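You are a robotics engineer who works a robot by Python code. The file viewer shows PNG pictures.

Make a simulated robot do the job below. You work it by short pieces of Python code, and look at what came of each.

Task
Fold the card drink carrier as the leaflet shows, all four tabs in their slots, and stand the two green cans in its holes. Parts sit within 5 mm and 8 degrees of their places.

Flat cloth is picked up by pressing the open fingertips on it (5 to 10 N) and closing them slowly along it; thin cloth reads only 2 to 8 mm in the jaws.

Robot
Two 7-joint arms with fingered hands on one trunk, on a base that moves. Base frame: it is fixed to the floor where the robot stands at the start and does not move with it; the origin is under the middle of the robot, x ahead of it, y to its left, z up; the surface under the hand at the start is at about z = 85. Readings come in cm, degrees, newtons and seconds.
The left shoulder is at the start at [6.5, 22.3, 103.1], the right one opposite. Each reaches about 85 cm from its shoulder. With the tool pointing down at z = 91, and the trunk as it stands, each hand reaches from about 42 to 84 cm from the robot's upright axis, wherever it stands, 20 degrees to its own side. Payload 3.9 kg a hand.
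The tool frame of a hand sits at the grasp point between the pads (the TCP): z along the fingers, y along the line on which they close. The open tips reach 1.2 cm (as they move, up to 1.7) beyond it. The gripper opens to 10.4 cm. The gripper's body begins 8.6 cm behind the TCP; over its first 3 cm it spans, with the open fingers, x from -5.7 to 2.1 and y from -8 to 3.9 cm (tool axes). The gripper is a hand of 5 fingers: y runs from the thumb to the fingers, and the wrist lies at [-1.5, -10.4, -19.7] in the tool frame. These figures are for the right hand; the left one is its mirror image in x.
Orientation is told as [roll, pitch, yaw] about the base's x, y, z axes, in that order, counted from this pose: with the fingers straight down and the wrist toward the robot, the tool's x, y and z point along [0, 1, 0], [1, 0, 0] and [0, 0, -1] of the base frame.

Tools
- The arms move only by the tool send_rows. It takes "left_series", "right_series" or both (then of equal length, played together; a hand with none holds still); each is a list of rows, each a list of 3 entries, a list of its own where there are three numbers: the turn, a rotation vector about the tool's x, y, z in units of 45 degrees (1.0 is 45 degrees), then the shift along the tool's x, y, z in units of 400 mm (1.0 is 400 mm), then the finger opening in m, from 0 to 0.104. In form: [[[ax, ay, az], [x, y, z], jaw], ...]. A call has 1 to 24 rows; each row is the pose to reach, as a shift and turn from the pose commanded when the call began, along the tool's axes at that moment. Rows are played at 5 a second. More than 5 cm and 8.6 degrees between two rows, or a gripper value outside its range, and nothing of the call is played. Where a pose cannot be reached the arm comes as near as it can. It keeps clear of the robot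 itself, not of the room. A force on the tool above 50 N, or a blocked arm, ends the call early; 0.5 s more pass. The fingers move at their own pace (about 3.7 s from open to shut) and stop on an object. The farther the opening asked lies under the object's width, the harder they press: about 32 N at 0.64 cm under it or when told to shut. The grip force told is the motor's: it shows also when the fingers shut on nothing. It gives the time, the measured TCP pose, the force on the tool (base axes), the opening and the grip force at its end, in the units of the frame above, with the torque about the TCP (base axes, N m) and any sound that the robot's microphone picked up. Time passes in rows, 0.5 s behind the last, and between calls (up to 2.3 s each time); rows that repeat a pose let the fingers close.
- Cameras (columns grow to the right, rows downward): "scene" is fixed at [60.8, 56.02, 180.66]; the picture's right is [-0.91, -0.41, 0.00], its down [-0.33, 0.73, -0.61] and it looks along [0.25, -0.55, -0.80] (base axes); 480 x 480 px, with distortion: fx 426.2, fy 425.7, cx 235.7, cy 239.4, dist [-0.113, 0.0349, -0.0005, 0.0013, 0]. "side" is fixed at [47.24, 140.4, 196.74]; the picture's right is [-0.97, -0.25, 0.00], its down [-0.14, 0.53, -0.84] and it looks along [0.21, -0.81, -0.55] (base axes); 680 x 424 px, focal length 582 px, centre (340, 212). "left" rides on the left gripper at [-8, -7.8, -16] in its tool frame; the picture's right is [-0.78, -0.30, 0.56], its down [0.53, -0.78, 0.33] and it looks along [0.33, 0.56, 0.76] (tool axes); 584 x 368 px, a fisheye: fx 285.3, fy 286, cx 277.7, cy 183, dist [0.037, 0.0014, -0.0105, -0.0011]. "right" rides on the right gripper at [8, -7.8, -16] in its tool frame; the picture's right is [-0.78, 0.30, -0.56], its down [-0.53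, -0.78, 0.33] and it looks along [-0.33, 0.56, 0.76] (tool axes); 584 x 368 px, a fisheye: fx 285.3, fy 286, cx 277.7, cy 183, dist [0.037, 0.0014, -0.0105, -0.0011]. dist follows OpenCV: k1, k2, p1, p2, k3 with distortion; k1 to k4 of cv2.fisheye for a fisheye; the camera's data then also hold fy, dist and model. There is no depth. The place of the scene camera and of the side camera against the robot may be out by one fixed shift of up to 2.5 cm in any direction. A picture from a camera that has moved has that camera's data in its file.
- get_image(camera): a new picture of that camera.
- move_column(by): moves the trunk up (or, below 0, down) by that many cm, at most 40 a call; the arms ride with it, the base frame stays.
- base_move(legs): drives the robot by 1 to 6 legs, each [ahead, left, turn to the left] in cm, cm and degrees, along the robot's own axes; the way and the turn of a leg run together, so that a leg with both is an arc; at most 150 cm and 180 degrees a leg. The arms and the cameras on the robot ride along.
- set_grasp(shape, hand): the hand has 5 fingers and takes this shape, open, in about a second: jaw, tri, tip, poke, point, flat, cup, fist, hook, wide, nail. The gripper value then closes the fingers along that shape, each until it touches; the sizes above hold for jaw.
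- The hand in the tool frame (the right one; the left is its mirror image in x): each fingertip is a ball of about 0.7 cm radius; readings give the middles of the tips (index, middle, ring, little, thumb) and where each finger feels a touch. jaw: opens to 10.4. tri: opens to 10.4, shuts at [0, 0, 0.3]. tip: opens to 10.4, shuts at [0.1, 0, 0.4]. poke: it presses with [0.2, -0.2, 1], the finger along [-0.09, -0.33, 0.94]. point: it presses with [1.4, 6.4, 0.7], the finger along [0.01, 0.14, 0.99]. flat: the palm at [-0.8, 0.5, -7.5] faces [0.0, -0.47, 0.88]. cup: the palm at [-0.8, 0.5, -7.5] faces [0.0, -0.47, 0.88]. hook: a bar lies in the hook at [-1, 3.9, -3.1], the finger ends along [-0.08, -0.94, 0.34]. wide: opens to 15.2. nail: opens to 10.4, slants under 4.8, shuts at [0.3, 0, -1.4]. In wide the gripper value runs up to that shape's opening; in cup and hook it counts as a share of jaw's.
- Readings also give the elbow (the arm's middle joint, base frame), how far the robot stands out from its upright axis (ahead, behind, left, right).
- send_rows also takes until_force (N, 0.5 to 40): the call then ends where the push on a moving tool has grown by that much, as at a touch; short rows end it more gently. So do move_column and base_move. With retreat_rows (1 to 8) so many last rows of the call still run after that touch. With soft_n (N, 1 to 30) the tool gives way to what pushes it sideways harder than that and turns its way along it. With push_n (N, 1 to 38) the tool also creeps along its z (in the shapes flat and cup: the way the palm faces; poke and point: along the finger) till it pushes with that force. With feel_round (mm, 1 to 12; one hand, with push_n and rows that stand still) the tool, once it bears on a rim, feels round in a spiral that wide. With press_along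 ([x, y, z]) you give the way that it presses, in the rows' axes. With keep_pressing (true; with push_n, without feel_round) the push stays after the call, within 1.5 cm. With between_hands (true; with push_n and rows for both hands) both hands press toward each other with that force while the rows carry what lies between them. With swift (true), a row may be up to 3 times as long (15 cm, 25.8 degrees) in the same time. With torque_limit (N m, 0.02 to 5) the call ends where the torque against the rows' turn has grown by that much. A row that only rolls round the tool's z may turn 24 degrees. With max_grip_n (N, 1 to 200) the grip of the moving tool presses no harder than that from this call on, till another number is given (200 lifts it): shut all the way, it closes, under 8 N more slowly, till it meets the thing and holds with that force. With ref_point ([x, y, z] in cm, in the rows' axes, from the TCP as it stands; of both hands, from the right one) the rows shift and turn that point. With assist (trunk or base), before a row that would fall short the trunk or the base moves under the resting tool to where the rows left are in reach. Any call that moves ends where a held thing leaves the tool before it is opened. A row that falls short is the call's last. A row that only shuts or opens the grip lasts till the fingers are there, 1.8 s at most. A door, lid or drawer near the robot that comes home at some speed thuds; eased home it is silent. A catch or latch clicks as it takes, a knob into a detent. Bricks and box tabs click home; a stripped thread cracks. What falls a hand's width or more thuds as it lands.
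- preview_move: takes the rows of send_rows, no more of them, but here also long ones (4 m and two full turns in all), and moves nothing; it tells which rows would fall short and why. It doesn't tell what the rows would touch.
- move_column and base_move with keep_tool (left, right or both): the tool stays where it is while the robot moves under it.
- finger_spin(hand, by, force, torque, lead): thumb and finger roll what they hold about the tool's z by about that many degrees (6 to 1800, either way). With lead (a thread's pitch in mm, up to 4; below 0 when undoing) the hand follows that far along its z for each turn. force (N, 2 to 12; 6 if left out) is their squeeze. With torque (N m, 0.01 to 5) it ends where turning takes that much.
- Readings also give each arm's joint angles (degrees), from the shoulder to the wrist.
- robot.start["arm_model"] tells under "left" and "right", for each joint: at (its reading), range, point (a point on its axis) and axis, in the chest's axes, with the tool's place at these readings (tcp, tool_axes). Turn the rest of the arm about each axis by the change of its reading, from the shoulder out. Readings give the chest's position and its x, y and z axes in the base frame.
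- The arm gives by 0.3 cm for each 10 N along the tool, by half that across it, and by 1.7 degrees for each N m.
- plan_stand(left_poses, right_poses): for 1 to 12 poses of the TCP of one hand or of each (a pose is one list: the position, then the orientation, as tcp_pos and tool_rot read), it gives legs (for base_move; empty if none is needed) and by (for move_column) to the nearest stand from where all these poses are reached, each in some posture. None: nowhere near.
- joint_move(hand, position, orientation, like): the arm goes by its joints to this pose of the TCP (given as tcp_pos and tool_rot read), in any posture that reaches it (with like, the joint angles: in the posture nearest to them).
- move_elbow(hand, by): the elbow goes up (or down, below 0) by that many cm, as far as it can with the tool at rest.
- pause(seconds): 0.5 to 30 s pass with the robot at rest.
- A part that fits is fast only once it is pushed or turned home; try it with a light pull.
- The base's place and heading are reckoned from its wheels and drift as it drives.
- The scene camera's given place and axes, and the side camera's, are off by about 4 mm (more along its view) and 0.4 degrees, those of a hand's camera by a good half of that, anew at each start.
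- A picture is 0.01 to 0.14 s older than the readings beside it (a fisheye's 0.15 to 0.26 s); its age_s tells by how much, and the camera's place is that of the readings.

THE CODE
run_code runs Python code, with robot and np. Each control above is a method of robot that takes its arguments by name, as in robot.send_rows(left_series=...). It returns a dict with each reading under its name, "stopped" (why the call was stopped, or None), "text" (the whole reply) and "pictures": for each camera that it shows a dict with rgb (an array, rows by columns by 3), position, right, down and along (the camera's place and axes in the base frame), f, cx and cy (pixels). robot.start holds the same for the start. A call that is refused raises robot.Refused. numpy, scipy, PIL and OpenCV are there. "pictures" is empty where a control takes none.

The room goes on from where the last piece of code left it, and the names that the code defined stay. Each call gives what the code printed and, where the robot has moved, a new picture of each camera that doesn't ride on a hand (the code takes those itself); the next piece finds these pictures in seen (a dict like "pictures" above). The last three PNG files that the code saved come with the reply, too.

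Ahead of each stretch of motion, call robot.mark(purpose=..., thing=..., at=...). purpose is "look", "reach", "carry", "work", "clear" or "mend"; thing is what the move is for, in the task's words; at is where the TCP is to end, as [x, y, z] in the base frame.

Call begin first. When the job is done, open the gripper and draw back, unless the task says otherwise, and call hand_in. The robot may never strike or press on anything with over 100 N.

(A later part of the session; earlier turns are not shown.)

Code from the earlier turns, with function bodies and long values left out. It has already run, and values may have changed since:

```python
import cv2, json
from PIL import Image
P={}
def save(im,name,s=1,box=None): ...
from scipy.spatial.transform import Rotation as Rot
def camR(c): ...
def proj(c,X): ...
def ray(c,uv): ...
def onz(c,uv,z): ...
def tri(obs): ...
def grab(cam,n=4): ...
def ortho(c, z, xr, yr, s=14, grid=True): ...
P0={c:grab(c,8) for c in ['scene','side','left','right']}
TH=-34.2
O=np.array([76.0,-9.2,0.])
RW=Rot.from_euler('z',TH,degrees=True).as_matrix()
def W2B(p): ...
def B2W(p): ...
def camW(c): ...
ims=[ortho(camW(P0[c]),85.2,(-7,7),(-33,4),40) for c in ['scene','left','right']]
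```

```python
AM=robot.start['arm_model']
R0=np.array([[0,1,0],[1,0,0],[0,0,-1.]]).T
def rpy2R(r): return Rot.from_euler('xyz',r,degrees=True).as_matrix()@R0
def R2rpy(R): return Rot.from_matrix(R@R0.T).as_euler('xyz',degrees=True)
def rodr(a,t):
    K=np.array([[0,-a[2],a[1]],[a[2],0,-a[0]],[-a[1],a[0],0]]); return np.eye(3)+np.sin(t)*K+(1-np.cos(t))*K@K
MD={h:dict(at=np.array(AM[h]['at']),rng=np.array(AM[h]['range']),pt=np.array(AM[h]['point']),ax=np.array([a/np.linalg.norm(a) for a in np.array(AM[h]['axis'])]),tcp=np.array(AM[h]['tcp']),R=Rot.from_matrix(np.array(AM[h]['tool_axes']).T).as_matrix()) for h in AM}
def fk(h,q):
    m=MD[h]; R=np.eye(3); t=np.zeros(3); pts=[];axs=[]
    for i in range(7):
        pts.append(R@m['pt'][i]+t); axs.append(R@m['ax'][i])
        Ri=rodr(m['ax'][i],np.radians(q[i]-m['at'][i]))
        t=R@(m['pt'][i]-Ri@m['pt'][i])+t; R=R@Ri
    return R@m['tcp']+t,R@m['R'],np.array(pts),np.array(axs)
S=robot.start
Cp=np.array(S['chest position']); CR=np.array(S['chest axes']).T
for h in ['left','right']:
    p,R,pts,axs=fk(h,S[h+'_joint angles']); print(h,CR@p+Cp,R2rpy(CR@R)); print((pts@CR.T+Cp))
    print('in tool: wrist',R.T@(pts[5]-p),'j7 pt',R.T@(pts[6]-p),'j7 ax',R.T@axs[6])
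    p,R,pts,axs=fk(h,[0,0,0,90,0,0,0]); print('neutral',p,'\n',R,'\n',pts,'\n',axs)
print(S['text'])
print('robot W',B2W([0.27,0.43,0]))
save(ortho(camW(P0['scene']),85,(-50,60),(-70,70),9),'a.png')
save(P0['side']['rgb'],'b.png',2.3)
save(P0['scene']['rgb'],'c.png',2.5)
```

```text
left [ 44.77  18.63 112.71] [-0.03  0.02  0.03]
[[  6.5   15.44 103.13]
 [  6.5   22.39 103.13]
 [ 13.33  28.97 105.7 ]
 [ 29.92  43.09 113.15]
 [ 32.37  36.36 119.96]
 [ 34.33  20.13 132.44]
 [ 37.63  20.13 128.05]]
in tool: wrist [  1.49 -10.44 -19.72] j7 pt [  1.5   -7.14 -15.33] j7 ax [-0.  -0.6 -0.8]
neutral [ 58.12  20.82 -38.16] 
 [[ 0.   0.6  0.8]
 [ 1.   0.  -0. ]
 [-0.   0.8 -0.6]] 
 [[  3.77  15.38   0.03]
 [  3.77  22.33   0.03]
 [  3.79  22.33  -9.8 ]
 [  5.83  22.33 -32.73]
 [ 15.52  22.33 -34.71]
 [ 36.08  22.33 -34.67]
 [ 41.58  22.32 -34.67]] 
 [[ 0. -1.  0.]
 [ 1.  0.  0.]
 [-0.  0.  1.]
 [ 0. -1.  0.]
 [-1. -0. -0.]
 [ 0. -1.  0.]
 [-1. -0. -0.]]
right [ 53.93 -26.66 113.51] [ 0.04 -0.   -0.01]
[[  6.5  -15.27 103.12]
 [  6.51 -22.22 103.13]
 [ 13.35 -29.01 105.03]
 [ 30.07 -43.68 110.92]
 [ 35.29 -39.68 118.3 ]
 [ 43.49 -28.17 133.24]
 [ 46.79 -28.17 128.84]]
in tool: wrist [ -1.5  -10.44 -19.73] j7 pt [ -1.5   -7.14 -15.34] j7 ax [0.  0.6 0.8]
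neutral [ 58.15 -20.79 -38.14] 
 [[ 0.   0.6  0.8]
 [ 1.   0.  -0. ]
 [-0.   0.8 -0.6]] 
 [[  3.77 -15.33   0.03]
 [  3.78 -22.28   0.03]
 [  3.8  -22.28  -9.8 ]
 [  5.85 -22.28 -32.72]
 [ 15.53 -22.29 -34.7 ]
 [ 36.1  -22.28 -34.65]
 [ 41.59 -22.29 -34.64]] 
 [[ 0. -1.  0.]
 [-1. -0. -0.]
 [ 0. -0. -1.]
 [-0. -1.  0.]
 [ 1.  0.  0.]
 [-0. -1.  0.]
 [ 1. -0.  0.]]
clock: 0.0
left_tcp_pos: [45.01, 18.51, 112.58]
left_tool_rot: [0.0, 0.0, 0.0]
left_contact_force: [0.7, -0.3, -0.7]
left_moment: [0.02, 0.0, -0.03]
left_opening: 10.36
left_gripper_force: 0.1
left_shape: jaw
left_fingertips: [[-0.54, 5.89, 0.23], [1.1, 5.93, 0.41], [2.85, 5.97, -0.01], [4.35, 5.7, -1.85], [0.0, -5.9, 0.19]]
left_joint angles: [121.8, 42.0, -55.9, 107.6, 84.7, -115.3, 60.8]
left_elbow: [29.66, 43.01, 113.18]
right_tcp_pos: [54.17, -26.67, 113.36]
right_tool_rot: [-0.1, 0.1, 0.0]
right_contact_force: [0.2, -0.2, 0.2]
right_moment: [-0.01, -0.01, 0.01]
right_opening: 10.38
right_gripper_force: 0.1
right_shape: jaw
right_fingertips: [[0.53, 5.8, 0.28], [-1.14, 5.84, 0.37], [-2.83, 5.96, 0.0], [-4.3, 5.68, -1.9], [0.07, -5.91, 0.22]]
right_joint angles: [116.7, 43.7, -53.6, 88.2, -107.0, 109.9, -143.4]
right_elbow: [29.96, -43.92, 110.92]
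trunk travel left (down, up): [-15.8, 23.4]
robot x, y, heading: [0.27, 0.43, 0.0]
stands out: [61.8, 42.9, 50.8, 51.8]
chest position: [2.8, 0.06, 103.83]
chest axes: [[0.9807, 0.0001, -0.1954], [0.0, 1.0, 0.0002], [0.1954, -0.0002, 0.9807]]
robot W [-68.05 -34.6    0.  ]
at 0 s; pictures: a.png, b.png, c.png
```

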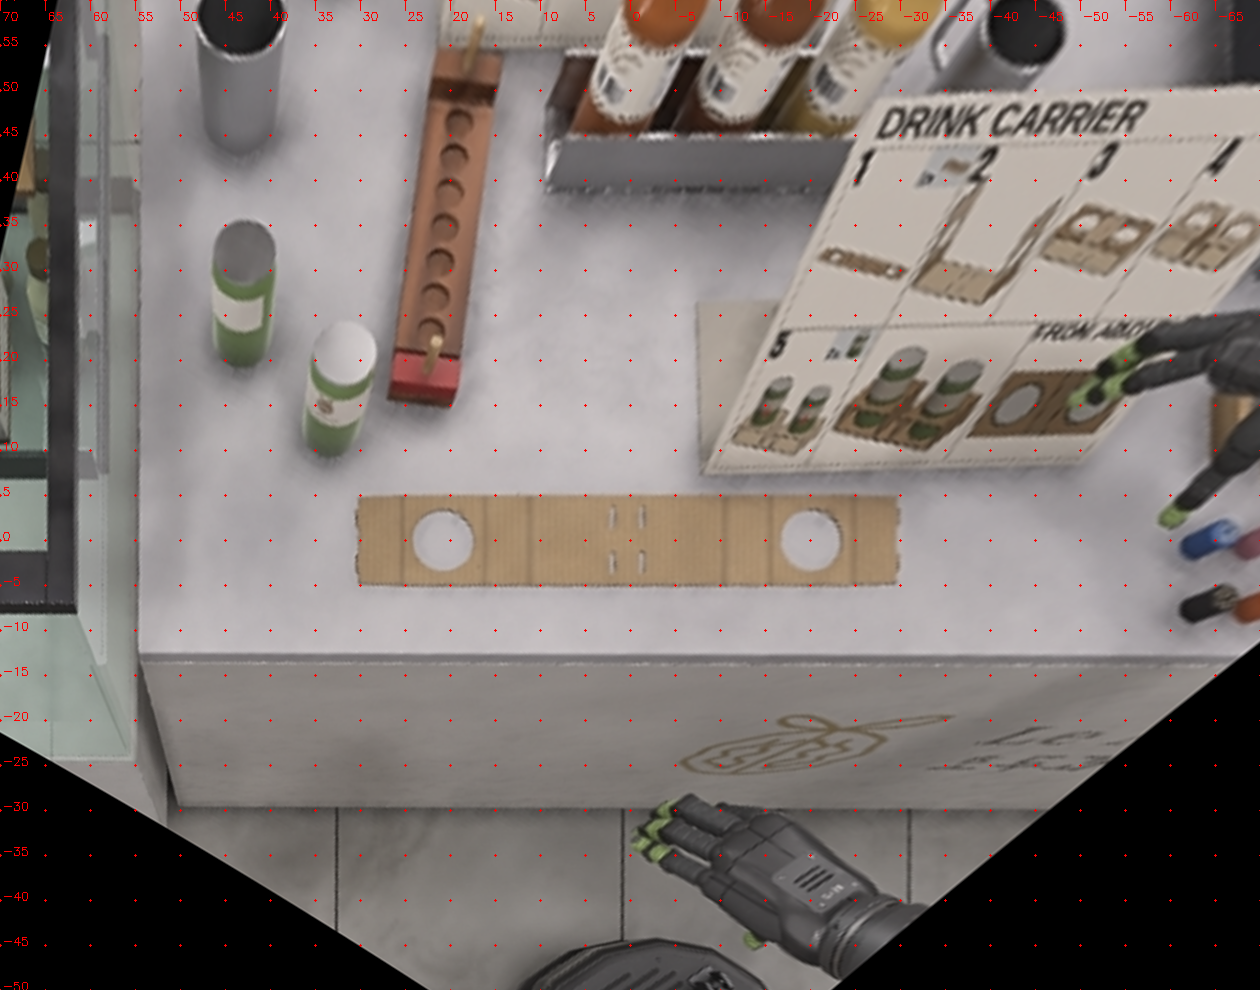

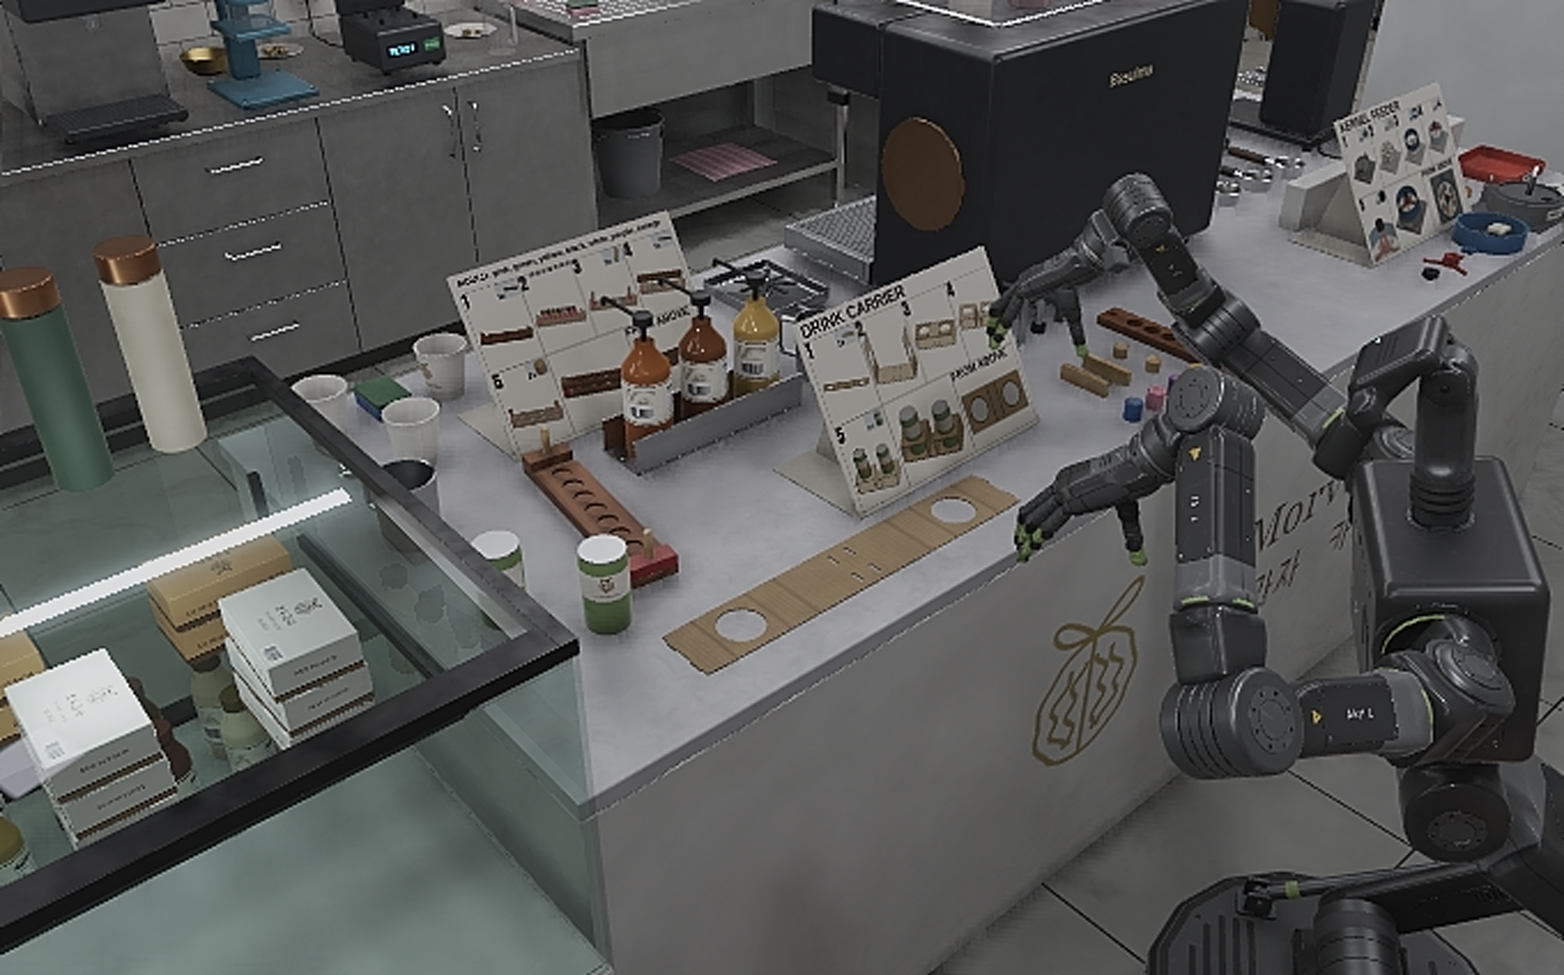

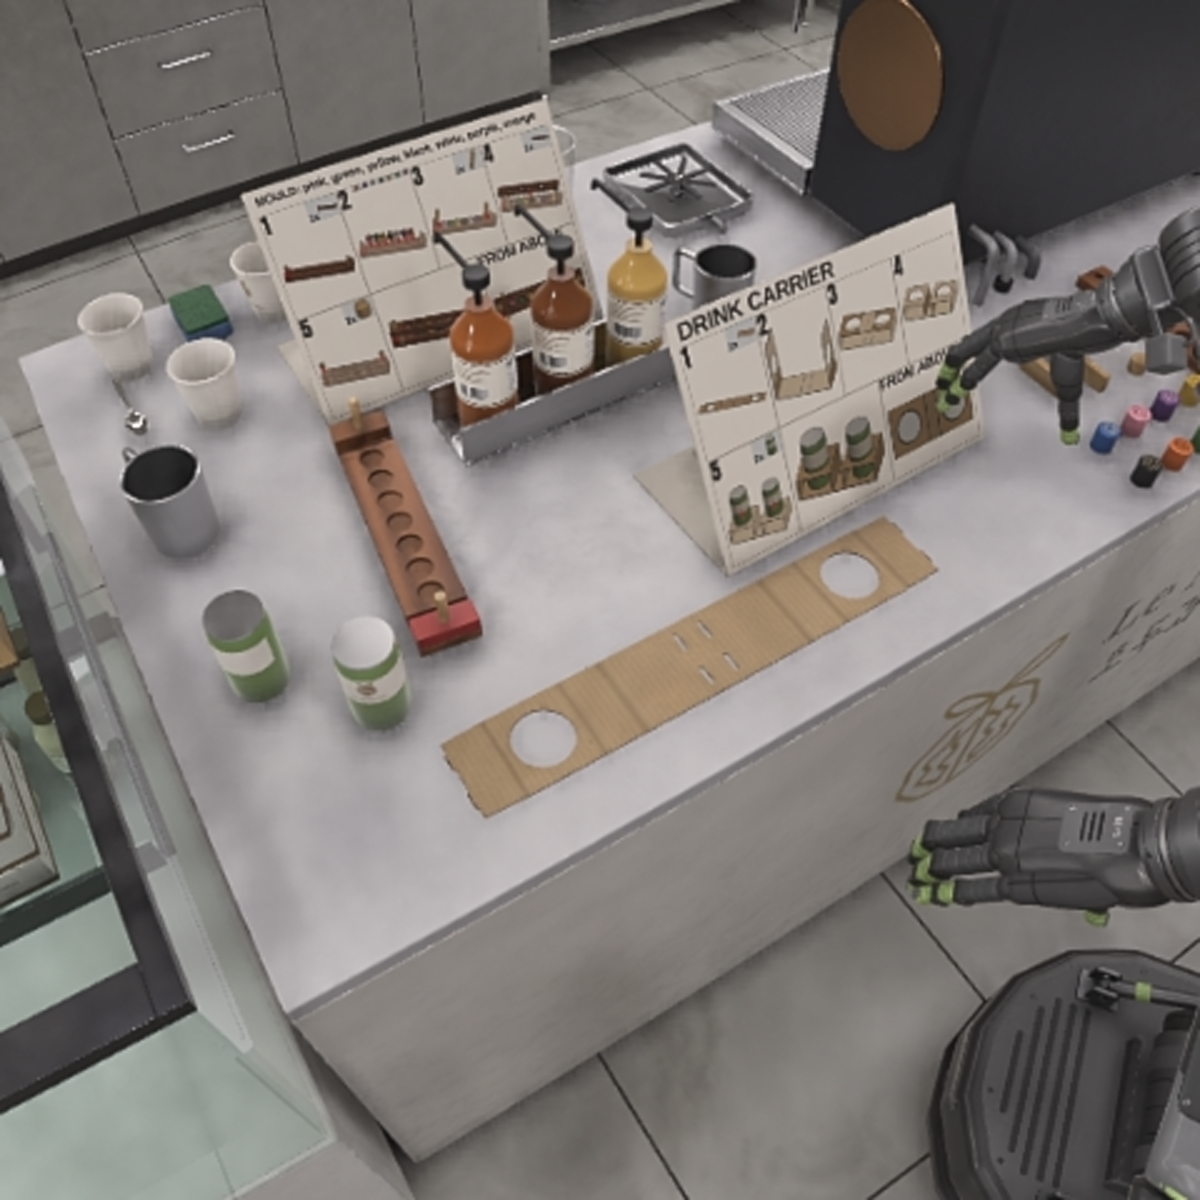

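```python
ims=[ortho(camW(P0[c]),0,(-160,10),(-110,130),3,grid=False) for c in ['scene','left','right','side']]
for im in ims:
    for (x,y) in [(-68,-34.6),(-75,0)]:
        cv2.circle(im,(int((130-y)*3),int((10-x)*3)),45*3,(255,0,0),1)
save(np.vstack([np.hstack(ims[:2]),np.hstack(ims[2:])]),'a.png')

L1,L2,L3=5.15,9.25,4.8; C1=10.8
def chain(th,sg):
    # sg=-1 right wing, +1 left; returns crease pts (y,z) and leg direction
    a=np.radians(np.cumsum(th)); p=[np.array([sg*C1,0.])]
    for L,ai in zip([L1,L2,L3],a): p.append(p[-1]+L*np.array([sg*np.cos(ai),np.sin(ai)]))
    return np.array(p),a[-1]
def legpose(th,sg,xt=-14.9,s=2.7,yc=0,z0=85.15):
    p,a=chain(th,sg); d=np.array([0,sg*np.cos(a),np.sin(a)]); n=np.array([0,sg*np.sin(a),-np.cos(a)])
    pos=np.array([xt,p[2][0]+yc,p[2][1]+z0])+s*d
    z=np.array([1.,0,0]); return pos,np.array([np.cross(n,z),n,z]).T
def ik(h,p,R,q0,it=60,null=0.03):
    q=np.array(q0,float); rg=MD[h]['rng']; mid=rg.mean(1); half=(rg[:,1]-rg[:,0])/2
    for k in range(it):
        pp,RR,pts,axs=fk(h,q)
        e=np.r_[(p-pp)/30,Rot.from_matrix(R@RR.T).as_rotvec()]
        J=np.vstack([np.cross(axs,pp-pts).T/30,axs.T])
        Ji=J.T@np.linalg.inv(J@J.T+1e-3*np.eye(6))
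        dq=Ji@e
        if k<it-8: dq+=(np.eye(7)-Ji@J)@(-null*((q-mid)/half)**3*3)
        n=np.abs(dq).max()
        if n>0.3: dq*=0.3/n
        q=np.clip(q+np.degrees(dq),rg[:,0],rg[:,1])
    pp,RR,pts,axs=fk(h,q)
    return q,np.linalg.norm(p-pp),np.degrees(Rot.from_matrix(R@RR.T).magnitude())
from scipy.interpolate import PchipInterpolator as PC
KEY=np.array([[0,0,0],[18,10,2],[55,25,10],[85,42,28],[90,58,62],[92,72,96],[92,79,99]],float)
fth=PC(KEY.sum(1),KEY)
for bx,dz in [(-72,0),(-75,10),(-80,5)]:
    Cw=np.array([bx+2.53,0,103.83+dz]); print('base',bx,dz)
    q=np.array([20,30,0,90,100,-40,80.])
    for a in list(range(0,271,10)):
        p,R=legpose(fth(a),-1)
        q,e1,e2=ik('right',CR.T@(p-Cw),CR.T@R,q,it=100 if a==0 else 20)
        if a%30==0: print(a,p,q.round(0),round(e1,2),round(e2,1), CR@fk('right',q)[2][3]+Cw)
```

```text
base -72 0
0 [-14.9  -27.9   85.15] [ 34. -18.  21. 126.  -4. -91. 153.] 0.0 0.0 [-52.03 -12.7   74.89]
30 [-14.9  -26.2   92.43] [ 37. -15.   3. 128. -28. -91. 142.] 0.0 0.0 [-50.3  -13.68  75.48]
60 [-14.9  -21.58  98.16] [ 39. -12. -14. 125. -50. -88. 132.] 0.0 0.0 [-49.35 -14.73  75.72]
90 [-14.9  -15.36 101.18] [ 40.  -8. -30. 118. -67. -83. 123.] 0.0 0.0 [-48.83 -16.61  75.58]
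120 [-14.9   -8.71 101.31] [ 41.  -2. -42. 111. -78. -77. 113.] 0.0 0.0 [-48.38 -19.54  75.42]
150 [-14.9   -3.71  99.2 ] [ 42.   5. -51. 107. -85. -69. 102.] 0.0 0.0 [-47.97 -23.4   75.57]
180 [-14.9   -1.51  96.65] [ 43.  13. -56. 108. -85. -58.  87.] 0.0 0.0 [-47.81 -28.22  76.3 ]
210 [-14.9   -0.62  93.85] [ 45.  23. -58. 112. -76. -43.  62.] 0.0 0.0 [-47.89 -33.3   77.9 ]
240 [-14.9   -0.86  91.57] [ 51.  32. -62. 117. -48. -35.  23.] 0.0 0.0 [-46.42 -37.99  81.76]
270 [-14.9   -1.48  89.04] [ 65.  38. -74. 120. -19. -40. -11.] 0.0 0.0 [-43.51 -40.77  87.63]
base -75 10
0 [-14.9  -27.9   85.15] [ 26. -18.  23. 112.   1. -71. 151.] 0.0 0.0 [-58.83 -12.9   83.28]
30 [-14.9  -26.2   92.43] [ 26. -16.   6. 117. -26. -70. 147.] 0.0 0.0 [-58.56 -13.3   83.25]
60 [-14.9  -21.58  98.16] [ 27. -12. -12. 115. -52. -71. 145.] 0.0 0.0 [-57.93 -15.2   82.96]
90 [-14.9  -15.36 101.18] [ 31.  -6. -28. 107. -71. -73. 141.] 0.0 0.0 [-56.31 -18.06  83.05]
120 [-14.9   -8.71 101.31] [ 35.   0. -43.  98. -85. -74. 133.] 0.0 0.0 [-54.09 -21.11  83.79]
150 [-14.9   -3.71  99.2 ] [ 40.   6. -55.  91. -93. -72. 122.] 0.0 0.0 [-52.14 -24.27  84.89]
180 [-14.9   -1.51  96.65] [ 43.  14. -63.  89. -96. -65. 108.] 0.0 0.0 [-50.94 -28.32  86.23]
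210 [-14.9   -0.62  93.85] [ 46.  22. -68.  93. -94. -51.  87.] 0.0 0.0 [-50.28 -32.97  88.2 ]
240 [-14.9   -0.86  91.57] [ 47.  29. -67.  99. -81. -32.  54.] 0.0 0.0 [-50.69 -36.38  89.63]
270 [-14.9   -1.48  89.04] [ 55.  33. -73. 103. -43. -28.   4.] 0.0 0.0 [-48.79 -38.63  92.86]
base -80 5
0 [-14.9  -27.9   85.15] [ 39. -18.  25. 106.  -5. -75. 151.] 0.0 0.0 [-57.56 -12.72  81.23]
30 [-14.9  -26.2   92.43] [ 39. -16.   8. 109. -28. -75. 147.] 0.0 0.0 [-57.05 -13.57  81.25]
60 [-14.9  -21.58  98.16] [ 41. -12. -10. 106. -49. -75. 143.] 0.0 0.0 [-56.35 -15.28  81.2 ]
90 [-14.9  -15.36 101.18] [ 43.  -7. -26. 100. -66. -74. 137.] 0.0 0.0 [-55.29 -17.52  81.42]
120 [-14.9   -8.71 101.31] [ 46.  -1. -40.  92. -78. -73. 130.] 0.0 0.0 [-53.97 -20.18  82.02]
150 [-14.9   -3.71  99.2 ] [ 49.   5. -52.  86. -86. -69. 119.] 0.0 0.0 [-52.82 -23.3   82.87]
180 [-14.9   -1.51  96.65] [ 51.  12. -60.  86. -89. -60. 106.] 0.0 0.0 [-52.13 -27.42  83.98]
210 [-14.9   -0.62  93.85] [ 54.  21. -66.  89. -87. -46.  86.] 0.0 0.0 [-51.83 -32.1   85.77]
240 [-14.9   -0.86  91.57] [ 56.  27. -65.  95. -70. -27.  50.] 0.0 0.0 [-52.08 -35.51  87.34]
270 [-14.9   -1.48  89.04] [ 68.  33. -78.  99. -33. -27.   6.] 0.0 0.0 [-49.49 -38.25  92.86]
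at 0 s; pictures: a.png
```

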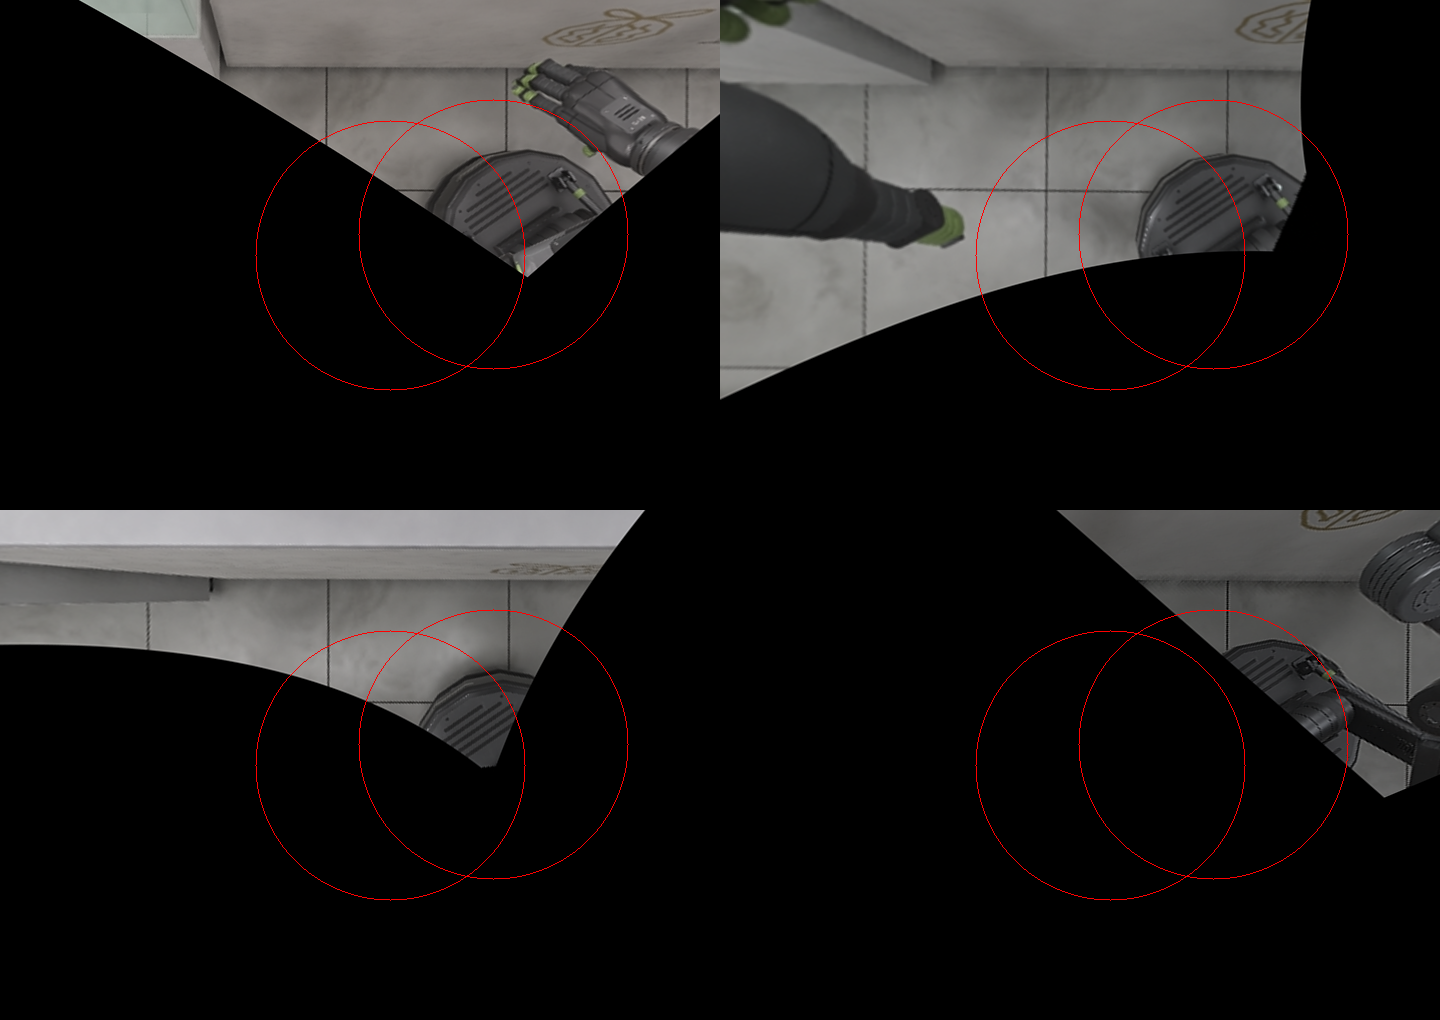

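```python
def runpath(h,poses,q,Cw,CRw,null=0.0,every=3,show=True):
    out=[]
    for i,(p,R) in enumerate(poses):
        q,e1,e2=ik(h,CRw.T@(p-Cw),CRw.T@R,q,it=60 if i==0 else 14,null=null)
        out.append(np.r_[q,e1,e2])
        if show and (i%every==0 or i==len(poses)-1): print('  ',i,p,q.round(0),round(e1,2),round(e2,1), (CRw@fk(h,q)[2][3]+Cw).round(0))
    return np.array(out)
for bx,dz in [(-69,0),(-69,12)]:
  Cw=np.array([bx+2.53,0,103.83+dz])
  for q0 in ([20,0,10,115,10,-75,160],[25,25,0,115,30,-75,170]):
    print('base',bx,dz,q0)
    runpath('right',[legpose(fth(a),-1) for a in range(0,271,10)],np.array(q0,float),Cw,CR,every=5)
  for yaw,pit in [(-60,0),(-80,0),(-60,-15)]:
    print(' hold',yaw,pit)
    runpath('left',[(np.array([x,9,86.]),rpy2R([0,pit,yaw])) for x in np.linspace(0.5,-10,4)],np.array(S['left_joint angles']),Cw,CR,null=0.03)
def poseB(p,R): return list(W2B(p))+list(R2rpy(RW@R))
print(robot.plan_stand(left_poses=[poseB([0.5,9,86],rpy2R([0,0,-60])),poseB([-10,9,86],rpy2R([0,0,-60]))],right_poses=[poseB(*legpose(fth(a),-1)) for a in (0,270)]))
```

```text
base -69 0 [20, 0, 10, 115, 10, -75, 160]
   0 [-14.9  -27.9   85.15] [ 26.  -3.  11. 132.   4. -93. 170.] 0.0 0.0 [-53. -21.  72.]
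   5 [-14.9  -23.39  96.49] [  42.    9.  -24.  132.  -32. -108.  154.] 0.0 0.0 [-45. -27.  76.]
   10 [-14.9  -13.18 101.54] [  58.   13.  -57.  121.  -56. -111.  131.] 0.0 0.0 [-39. -28.  82.]
   15 [-14.9   -3.71  99.2 ] [  66.   17.  -81.  112.  -67. -101.  106.] 0.0 0.0 [-36. -30.  85.]
   20 [-14.9   -0.78  94.75] [ 75.  28. -97. 115. -65. -83.  79.] 0.0 0.0 [-36. -36.  90.]
   25 [-14.9   -1.06  90.9 ] [  92.   37. -110.  124.  -44.  -62.   41.] 0.0 0.0 [-36. -40.  98.]
   27 [-14.9   -1.48  89.04] [ 100.   36. -116.  125.  -30.  -58.   25.] 0.0 0.0 [-35. -40. 102.]
base -69 0 [25, 25, 0, 115, 30, -75, 170]
   0 [-14.9  -27.9   85.15] [ 25.  -1.  10. 132.   5. -93. 172.] 0.0 0.0 [-53. -22.  72.]
   5 [-14.9  -23.39  96.49] [  43.   12.  -25.  132.  -30. -109.  156.] 0.0 0.0 [-44. -28.  77.]
   10 [-14.9  -13.18 101.54] [  60.   15.  -59.  121.  -55. -113.  132.] 0.0 0.0 [-38. -29.  83.]
   15 [-14.9   -3.71  99.2 ] [  69.   17.  -83.  112.  -66. -103.  107.] 0.0 0.0 [-36. -30.  86.]
   20 [-14.9   -0.78  94.75] [  78.   27. -100.  115.  -64.  -85.   80.] 0.0 0.0 [-35. -36.  91.]
   25 [-14.9   -1.06  90.9 ] [  95.   36. -114.  124.  -43.  -64.   43.] 0.0 0.0 [-35. -40. 100.]
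   27 [-14.9   -1.48  89.04] [ 103.   35. -119.  125.  -31.  -60.   28.] 0.0 0.0 [-35. -39. 103.]
 hold -60 0
   0 [ 0.5  9.  86. ] [ 91.  15. -56.  46.  82. -75. -36.] 0.0 0.0 [-31.  29.  99.]
   3 [-10.   9.  86.] [ 83.  31. -57.  85.  80. -75. -13.] 0.0 0.0 [-35.  38.  95.]
 hold -80 0
   0 [ 0.5  9.  86. ] [ 99.   2. -46.  13.  82. -85. -72.] 0.0 0.0 [-30.  22. 103.]
   3 [-10.   9.  86.] [ 81.  25. -49.  75.  86. -86. -39.] 0.0 0.0 [-34.  35.  94.]
 hold -60 -15
   0 [ 0.5  9.  86. ] [ 82.  22. -49.  58.  87. -65. -38.] 0.0 0.0 [-33.  33.  94.]
   3 [-10.   9.  86.] [ 73.  37. -49.  93.  82. -63. -18.] 0.0 0.0 [-38.  41.  91.]
base -69 12 [20, 0, 10, 115, 10, -75, 160]
   0 [-14.9  -27.9   85.15] [ 11.  -6.  12. 121.   7. -68. 165.] 0.0 0.0 [-61. -19.  82.]
   5 [-14.9  -23.39  96.49] [ 17.  -4. -14. 127. -43. -76. 154.] 0.0 0.0 [-58. -19.  83.]
   10 [-14.9  -13.18 101.54] [ 23.  -1. -38. 113. -81. -77. 139.] 0.0 0.0 [-55. -21.  83.]
   15 [-14.9   -3.71  99.2 ] [  28.    6.  -53.   98. -102.  -71.  121.] 0.0 0.0 [-52. -24.  84.]
   20 [-14.9   -0.78  94.75] [  31.   19.  -59.   99. -107.  -52.   93.] 0.0 0.0 [-51. -31.  86.]
   25 [-14.9   -1.06  90.9 ] [ 29.  27. -53. 109. -73. -21.  26.] 0.0 0.0 [-52. -36.  87.]
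   27 [-14.9   -1.48  89.04] [ 41.  34. -67. 112. -46. -29.  -3.] 0.0 0.0 [-48. -39.  91.]
base -69 12 [25, 25, 0, 115, 30, -75, 170]
   0 [-14.9  -27.9   85.15] [ 10.  -0.   8. 121.   7. -67. 172.] 0.0 0.0 [-62. -22.  82.]
   5 [-14.9  -23.39  96.49] [ 19.   2. -18. 127. -41. -81. 159.] 0.0 0.0 [-57. -23.  83.]
   10 [-14.9  -13.18 101.54] [ 27.   4. -43. 113. -77. -84. 141.] 0.0 0.0 [-52. -23.  84.]
   15 [-14.9   -3.71  99.2 ] [ 33.   9. -59.  98. -96. -77. 120.] 0.0 0.0 [-50. -26.  85.]
   20 [-14.9   -0.78  94.75] [  37.   22.  -67.   99. -100.  -59.   91.] 0.0 0.0 [-49. -33.  87.]
   25 [-14.9   -1.06  90.9 ] [ 40.  33. -68. 109. -73. -32.  34.] 0.0 0.0 [-48. -38.  91.]
   27 [-14.9   -1.48  89.04] [ 48.  36. -76. 112. -49. -34.   5.] 0.0 0.0 [-46. -40.  93.]
 hold -60 0
   0 [ 0.5  9.  86. ] [ 81.  13. -55.  42.  79. -65. -43.] 0.0 0.0 [-32.  28. 105.]
   3 [-10.   9.  86.] [ 70.  30. -57.  83.  73. -66. -20.] 0.0 0.0 [-37.  37. 101.]
 hold -80 0
   0 [ 0.5  9.  86. ] [ 92.  -2. -45.   2.  81. -76. -84.] 0.6 0.8 [-30.  20. 111.]
   3 [-10.   9.  86.] [ 170.  -23.  -20.    2.  104. -115. -172.] 81.57 165.3 [-54.   9. 144.]
 hold -60 -15
   0 [ 0.5  9.  86. ] [ 72.  20. -48.  52.  86. -57. -50.] 0.0 0.0 [-35.  32. 101.]
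   3 [-10.   9.  86.] [ 59.  34. -48.  88.  78. -54. -28.] 0.0 0.0 [-41.  40.  98.]
code6:18: UserWarning: Gimbal lock detected. Setting third angle to zero since it is not possible to uniquely determine all angles.
  print(robot.plan_stand(left_poses=[poseB([0.5,9,86],rpy2R([0,0,-60])),poseB([-10,9,86],rpy2R([0,0,-60]))],right_poses=[poseB(*legpose(fth(a),-1)) for a in (0,270)]))
{'stopped': None, 'text': 'legs: [[22.5, 0.0, 0.0], [0.0, 0.0, -30.0]]\nby: 10.0', 'legs': [[22.5, 0.0, 0.0], [0.0, 0.0, -30.0]], 'by': 10.0, 'pictures': {}}
at 0 s; pictures: scene, side
```

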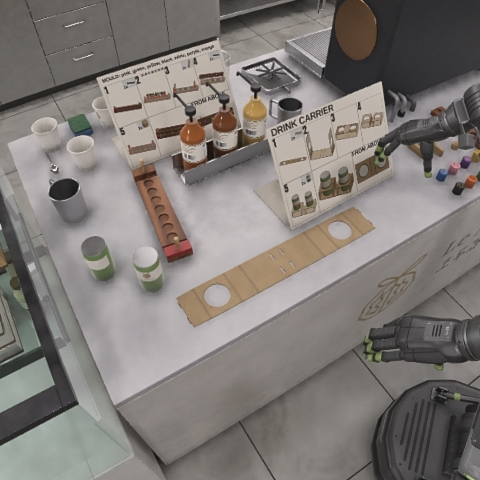

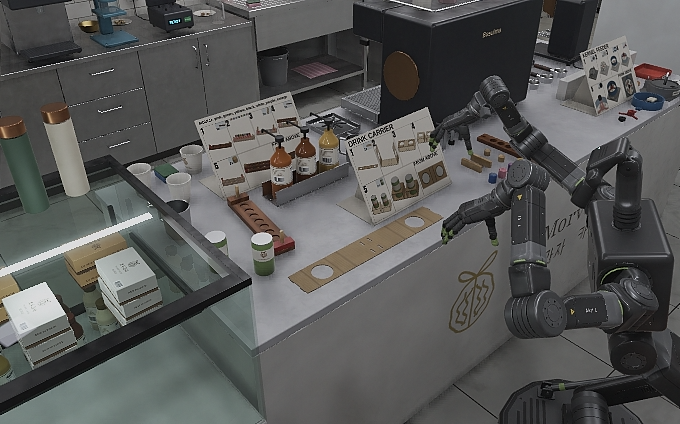

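```python
import warnings; warnings.filterwarnings('ignore')
robot.mark(purpose="reach",thing="card drink carrier",at=[float(v) for v in W2B([0,9,86])])
r=robot.move_column(by=10); print(r['text'])
LAST=r
```

```text
clock: 1.8
left_tcp_pos: [45.14, 18.44, 122.37]
left_tool_rot: [0.3, -0.1, -0.1]
left_contact_force: [-0.5, 0.3, 0.1]
left_moment: [-0.03, 0.02, -0.01]
left_opening: 10.36
left_gripper_force: 0.1
left_shape: jaw
left_fingertips: [[-0.54, 5.89, 0.23], [1.1, 5.93, 0.41], [2.85, 5.97, -0.01], [4.35, 5.7, -1.85], [0.0, -5.9, 0.19]]
left_joint angles: [108.7, 38.9, -53.0, 103.0, 76.9, -115.3, 55.4]
left_elbow: [28.37, 41.71, 122.06]
right_tcp_pos: [54.23, -26.68, 123.16]
right_tool_rot: [0.3, 0.1, 0.0]
right_contact_force: [-0.4, -0.2, 0.2]
right_moment: [0.0, 0.01, -0.02]
right_opening: 10.38
right_gripper_force: 0.1
right_shape: jaw
right_fingertips: [[0.53, 5.8, 0.28], [-1.14, 5.84, 0.37], [-2.83, 5.96, 0.0], [-4.3, 5.68, -1.9], [0.07, -5.91, 0.22]]
right_joint angles: [112.6, 42.9, -63.0, 81.6, -105.3, 101.8, -145.9]
right_elbow: [26.58, -43.07, 122.97]
trunk travel left (down, up): [-25.8, 13.4]
robot x, y, heading: [0.27, 0.43, 0.0]
stands out: [61.9, 38.9, 49.5, 51.1]
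chest position: [-0.91, -0.04, 114.26]
chest axes: [[0.9977, 0.0, -0.0676], [0.0, 1.0, 0.0003], [0.0676, -0.0003, 0.9977]]
at 2 s; pictures: scene, side
```

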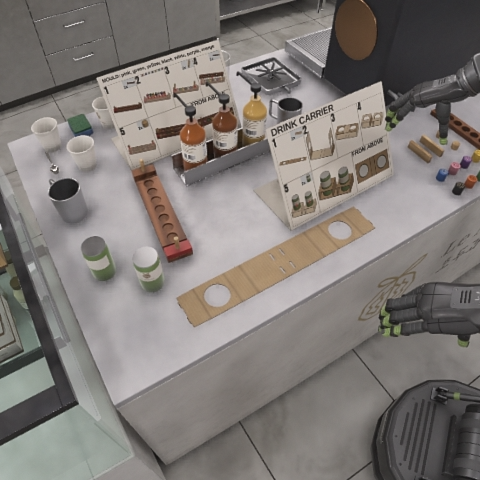

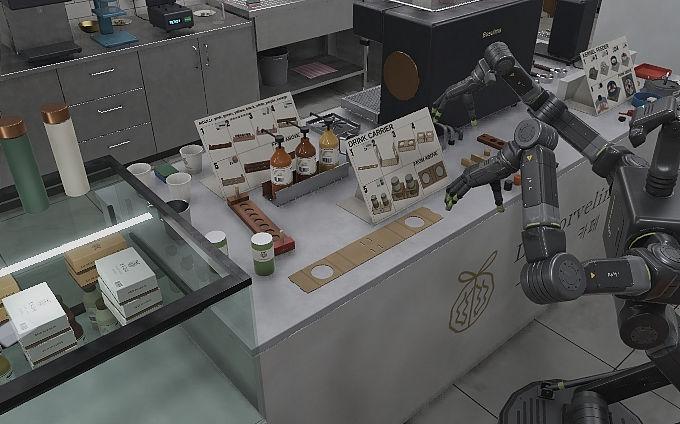

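```python
P1={c:grab(c,8) for c in ['scene','side','left','right']}
src=np.float32([[266.5,129.5],[381.5,81],[393.5,175.5],[291.5,230]]); dst=np.float32([[0,0],[1400,0],[1400,1000],[0,1000]])
save(cv2.warpPerspective(P1['scene']['rgb'],cv2.getPerspectiveTransform(src,dst),(1400,1000),flags=cv2.INTER_CUBIC),'a.png')
save(P1['right']['rgb'],'b.png',2.5)
CR=np.array(LAST['chest axes']).T
FL=np.diag([-1.,-1,1])
for bx in [-67]:
  Cw=np.array([bx-1.2,0,114.26])
  print('A'); runpath('right',[legpose(fth(a),-1) for a in range(0,271,10)],np.array([20,0,10,115,10,-75,160.]),Cw,CR,every=5)
  for q0 in ([40,40,-60,100,-80,-60,110.],[20,10,-30,100,-80,-40,100.]):
    print('B'); runpath('right',[(legpose(fth(a),-1)[0],legpose(fth(a),-1)[1]@FL) for a in range(0,271,10)],np.array(q0),Cw,CR,every=3,null=0.01)
  for yaw,pit in [(-50,0),(-60,0),(-70,0)]:
    print(' hold',yaw,pit)
    runpath('left',[(np.array([x,9,86.]),rpy2R([0,pit,yaw])) for x in np.linspace(-10,0.5,4)],np.array(LAST['left_joint angles']),Cw,CR,null=0.03)
```

```text
A
   0 [-14.9  -27.9   85.15] [  7.  -6.  12. 119.   6. -70. 166.] 0.0 0.0 [-61. -19.  82.]
   5 [-14.9  -23.39  96.49] [ 14.  -3. -14. 124. -42. -79. 154.] 0.0 0.0 [-57. -20.  82.]
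   10 [-14.9  -13.18 101.54] [ 21.   1. -39. 112. -77. -80. 139.] 0.0 0.0 [-53. -21.  83.]
   15 [-14.9   -3.71  99.2 ] [ 26.   7. -55.  97. -97. -73. 119.] 0.0 0.0 [-51. -25.  84.]
   20 [-14.9   -0.78  94.75] [  29.   20.  -63.   98. -101.  -54.   92.] 0.0 0.0 [-50. -32.  86.]
   25 [-14.9   -1.06  90.9 ] [ 32.  31. -63. 108. -70. -28.  31.] 0.0 0.0 [-50. -38.  89.]
   27 [-14.9   -1.48  89.04] [ 42.  35. -74. 110. -46. -32.   2.] 0.0 0.0 [-47. -40.  93.]
B
   0 [-14.9  -27.9   85.15] [  25.   45.  -65.   83. -103.  -78.  146.] 0.0 0.0 [-55. -44.  92.]
   3 [-14.9  -26.2   92.43] [  30.   59.  -65.  100. -106.  -60.  122.] 0.0 0.0 [-56. -50.  98.]
   6 [-14.9  -21.58  98.16] [ 37.  67. -62. 116. -95. -34.  89.] 0.0 0.0 [-56. -52. 102.]
   9 [-14.9  -15.36 101.18] [ 62.  65. -78. 126. -32. -24.  13.] 0.0 0.0 [-51. -51. 106.]
   12 [-14.9   -8.71 101.31] [  91.   50. -100.  129.    8.  -47.  -31.] 0.0 0.0 [-42. -46. 113.]
   15 [-14.9   -3.71  99.2 ] [  99.   30. -106.  123.   26.  -68.  -52.] 0.0 0.0 [-35. -37. 116.]
   18 [-14.9   -1.51  96.65] [ 101.   15. -110.  114.   36.  -84.  -68.] 0.0 0.0 [-32. -29. 117.]
   21 [-14.9   -0.62  93.85] [ 100.   -0. -118.  102.   43.  -98.  -85.] 0.0 0.0 [-32. -21. 117.]
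   24 [-14.9   -0.86  91.57] [  97.  -11. -129.   91.   46. -109. -103.] 0.0 0.0 [-33. -14. 115.]
   27 [-14.9   -1.48  89.04] [  91.  -20. -143.   81.   46. -115. -119.] 0.22 0.6 [-34. -10. 111.]
B
   0 [-14.9  -27.9   85.15] [  16.   41.  -49.   83. -112.  -70.  149.] 0.0 0.0 [-58. -43.  89.]
   3 [-14.9  -26.2   92.43] [  20.   56.  -51.  100. -112.  -54.  124.] 0.0 0.0 [-58. -49.  96.]
   6 [-14.9  -21.58  98.16] [  26.   63.  -48.  116. -100.  -28.   91.] 0.0 0.0 [-57. -51. 100.]
   9 [-14.9  -15.36 101.18] [ 58.  65. -73. 126. -30. -24.   9.] 0.0 0.0 [-51. -51. 105.]
   12 [-14.9   -8.71 101.31] [ 89.  50. -97. 129.   9. -47. -34.] 0.0 0.0 [-42. -46. 112.]
   15 [-14.9   -3.71  99.2 ] [  97.   30. -103.  123.   26.  -69.  -54.] 0.0 0.0 [-35. -37. 115.]
   18 [-14.9   -1.51  96.65] [  99.   15. -108.  114.   35.  -85.  -70.] 0.0 0.0 [-32. -29. 116.]
   21 [-14.9   -0.62  93.85] [  99.    1. -117.  102.   42.  -99.  -86.] 0.0 0.0 [-32. -21. 116.]
   24 [-14.9   -0.86  91.57] [  96.  -11. -128.   91.   45. -109. -103.] 0.0 0.0 [-33. -15. 114.]
   27 [-14.9   -1.48  89.04] [  91.  -20. -143.   81.   46. -115. -119.] 0.27 0.7 [-34. -10. 111.]
 hold -50 0
   0 [-10.   9.  86.] [ 67.  31. -63.  83.  69. -62.  -6.] 0.0 0.0 [-38.  38. 102.]
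   3 [ 0.5  9.  86. ] [ 75.  14. -59.  43.  76. -61. -31.] 0.0 0.0 [-34.  28. 105.]
 hold -60 0
   0 [-10.   9.  86.] [ 67.  30. -61.  79.  77. -64. -21.] 0.0 0.0 [-38.  37. 102.]
   3 [ 0.5  9.  86. ] [ 77.   9. -56.  32.  82. -65. -49.] 0.0 0.0 [-33.  26. 106.]
 hold -70 0
   0 [-10.   9.  86.] [ 68.  28. -59.  73.  83. -68. -35.] 0.0 0.0 [-37.  36. 102.]
   3 [ 0.5  9.  86. ] [ 84.   0. -52.   8.  86. -70. -72.] 0.18 0.2 [-32.  21. 110.]
at 2 s; pictures: a.png, b.png
```

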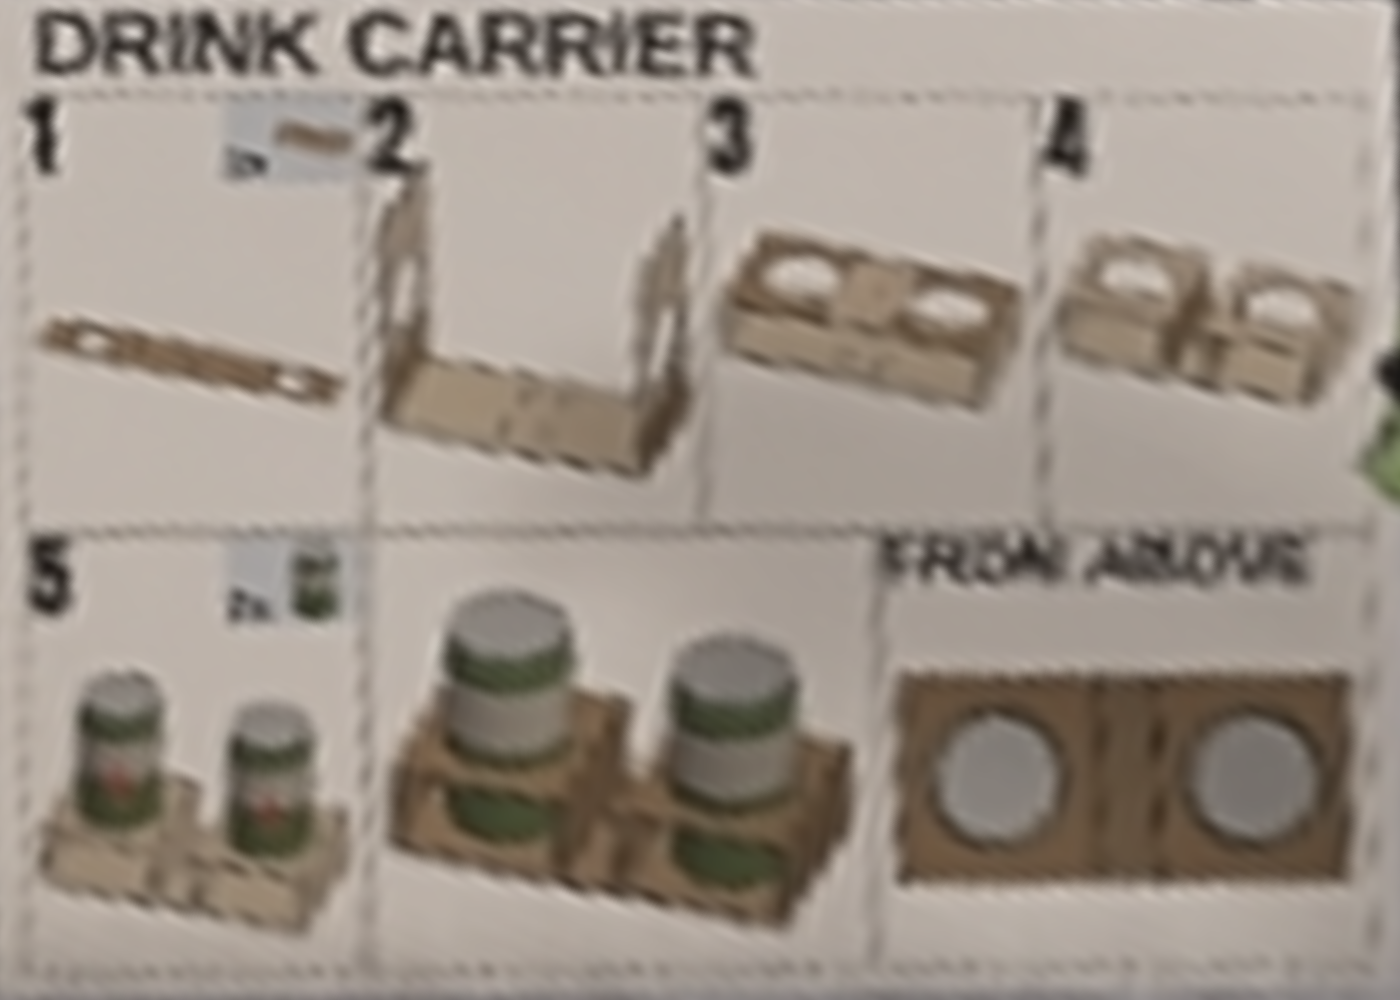

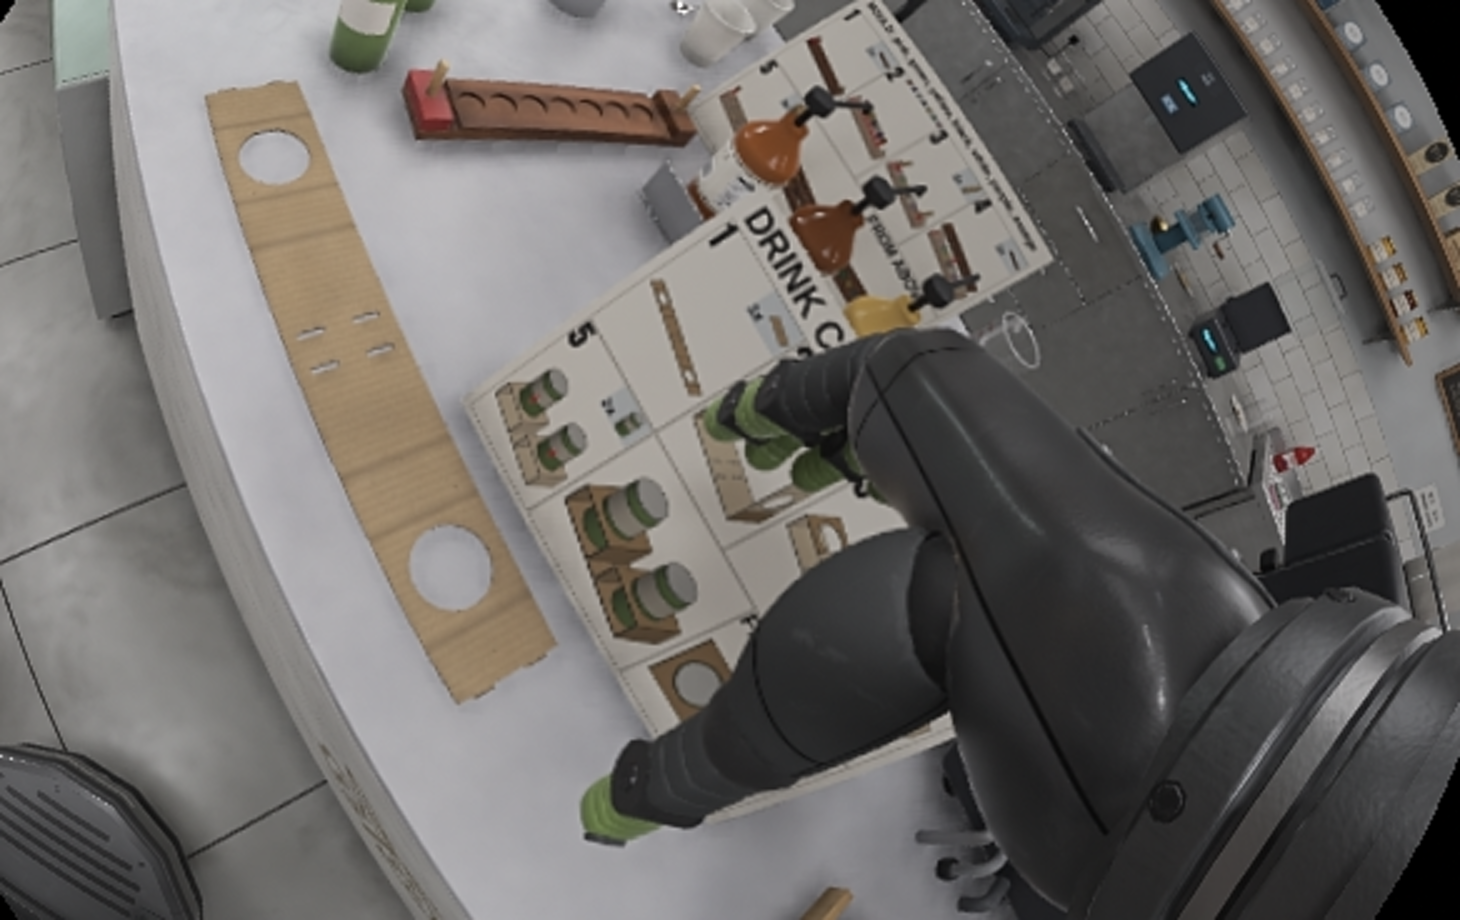

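```python
def leg_to(xw,yw,hd):
    x,y,h=LAST['robot x, y, heading']; t=W2B([xw,yw,0])[:2]-np.array([x,y]); c,s=np.cos(np.radians(h)),np.sin(np.radians(h))
    d=np.array([c*t[0]+s*t[1],-s*t[0]+c*t[1]]); th=np.radians(TH+hd-h)
    V=np.eye(2) if abs(th)<1e-4 else np.array([[np.sin(th),-(1-np.cos(th))],[1-np.cos(th),np.sin(th)]])/th
    a=np.linalg.solve(V,d); return [float(a[0]),float(a[1]),float(np.degrees(th))]
lg=leg_to(-66.5,-0.2,0); print(lg)
r=robot.base_move(legs=[lg]); print(r['text']); LAST=r
print(B2W(r['robot x, y, heading'][:2]+[0]))
P2={c:grab(c,6) for c in ['scene','side','left','right']}
ims=[ortho(camW(P2[c]),85.2,(-15,10),(-35,35),20) for c in ['scene','left','right']]
save(np.vstack(ims),'a.png')
save(np.vstack([P2['left']['rgb'],P2['right']['rgb']]),'b.png',2)
```

```text
[11.768706008574252, 32.91233979505484, -34.2]
clock: 4.5
left_tcp_pos: [67.88, 18.38, 122.49]
left_tool_rot: [-0.2, 0.1, -33.8]
left_contact_force: [-0.1, -0.2, 0.2]
left_moment: [0.02, -0.02, 0.01]
left_opening: 10.36
left_gripper_force: 0.0
left_shape: jaw
left_fingertips: [[-0.54, 5.89, 0.23], [1.1, 5.93, 0.41], [2.85, 5.97, -0.01], [4.35, 5.7, -1.85], [0.0, -5.9, 0.19]]
left_joint angles: [108.7, 39.0, -52.9, 102.9, 77.1, -115.1, 55.5]
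left_elbow: [66.89, 46.78, 121.86]
right_tcp_pos: [50.43, -24.33, 123.21]
right_tool_rot: [-0.1, 0.1, -33.7]
right_contact_force: [0.3, 0.2, -0.5]
right_moment: [-0.01, 0.0, 0.02]
right_opening: 10.38
right_gripper_force: 0.0
right_shape: jaw
right_fingertips: [[0.53, 5.8, 0.28], [-1.14, 5.84, 0.37], [-2.83, 5.96, 0.0], [-4.3, 5.68, -1.9], [0.07, -5.91, 0.22]]
right_joint angles: [112.8, 42.6, -63.1, 81.4, -105.5, 102.0, -146.1]
right_elbow: [18.17, -22.57, 123.27]
trunk travel left (down, up): [-25.8, 13.4]
robot x, y, heading: [19.88, 28.03, -34.0]
stands out: [61.9, 38.9, 49.6, 50.9]
chest position: [19.42, 28.46, 114.4]
chest axes: [[0.8293, -0.5547, -0.0676], [0.556, 0.8312, -0.0004], [0.0564, -0.0373, 0.9977]]
[-67.34  -0.75   0.  ]
at 5 s; pictures: scene, side, a.png, b.png
```

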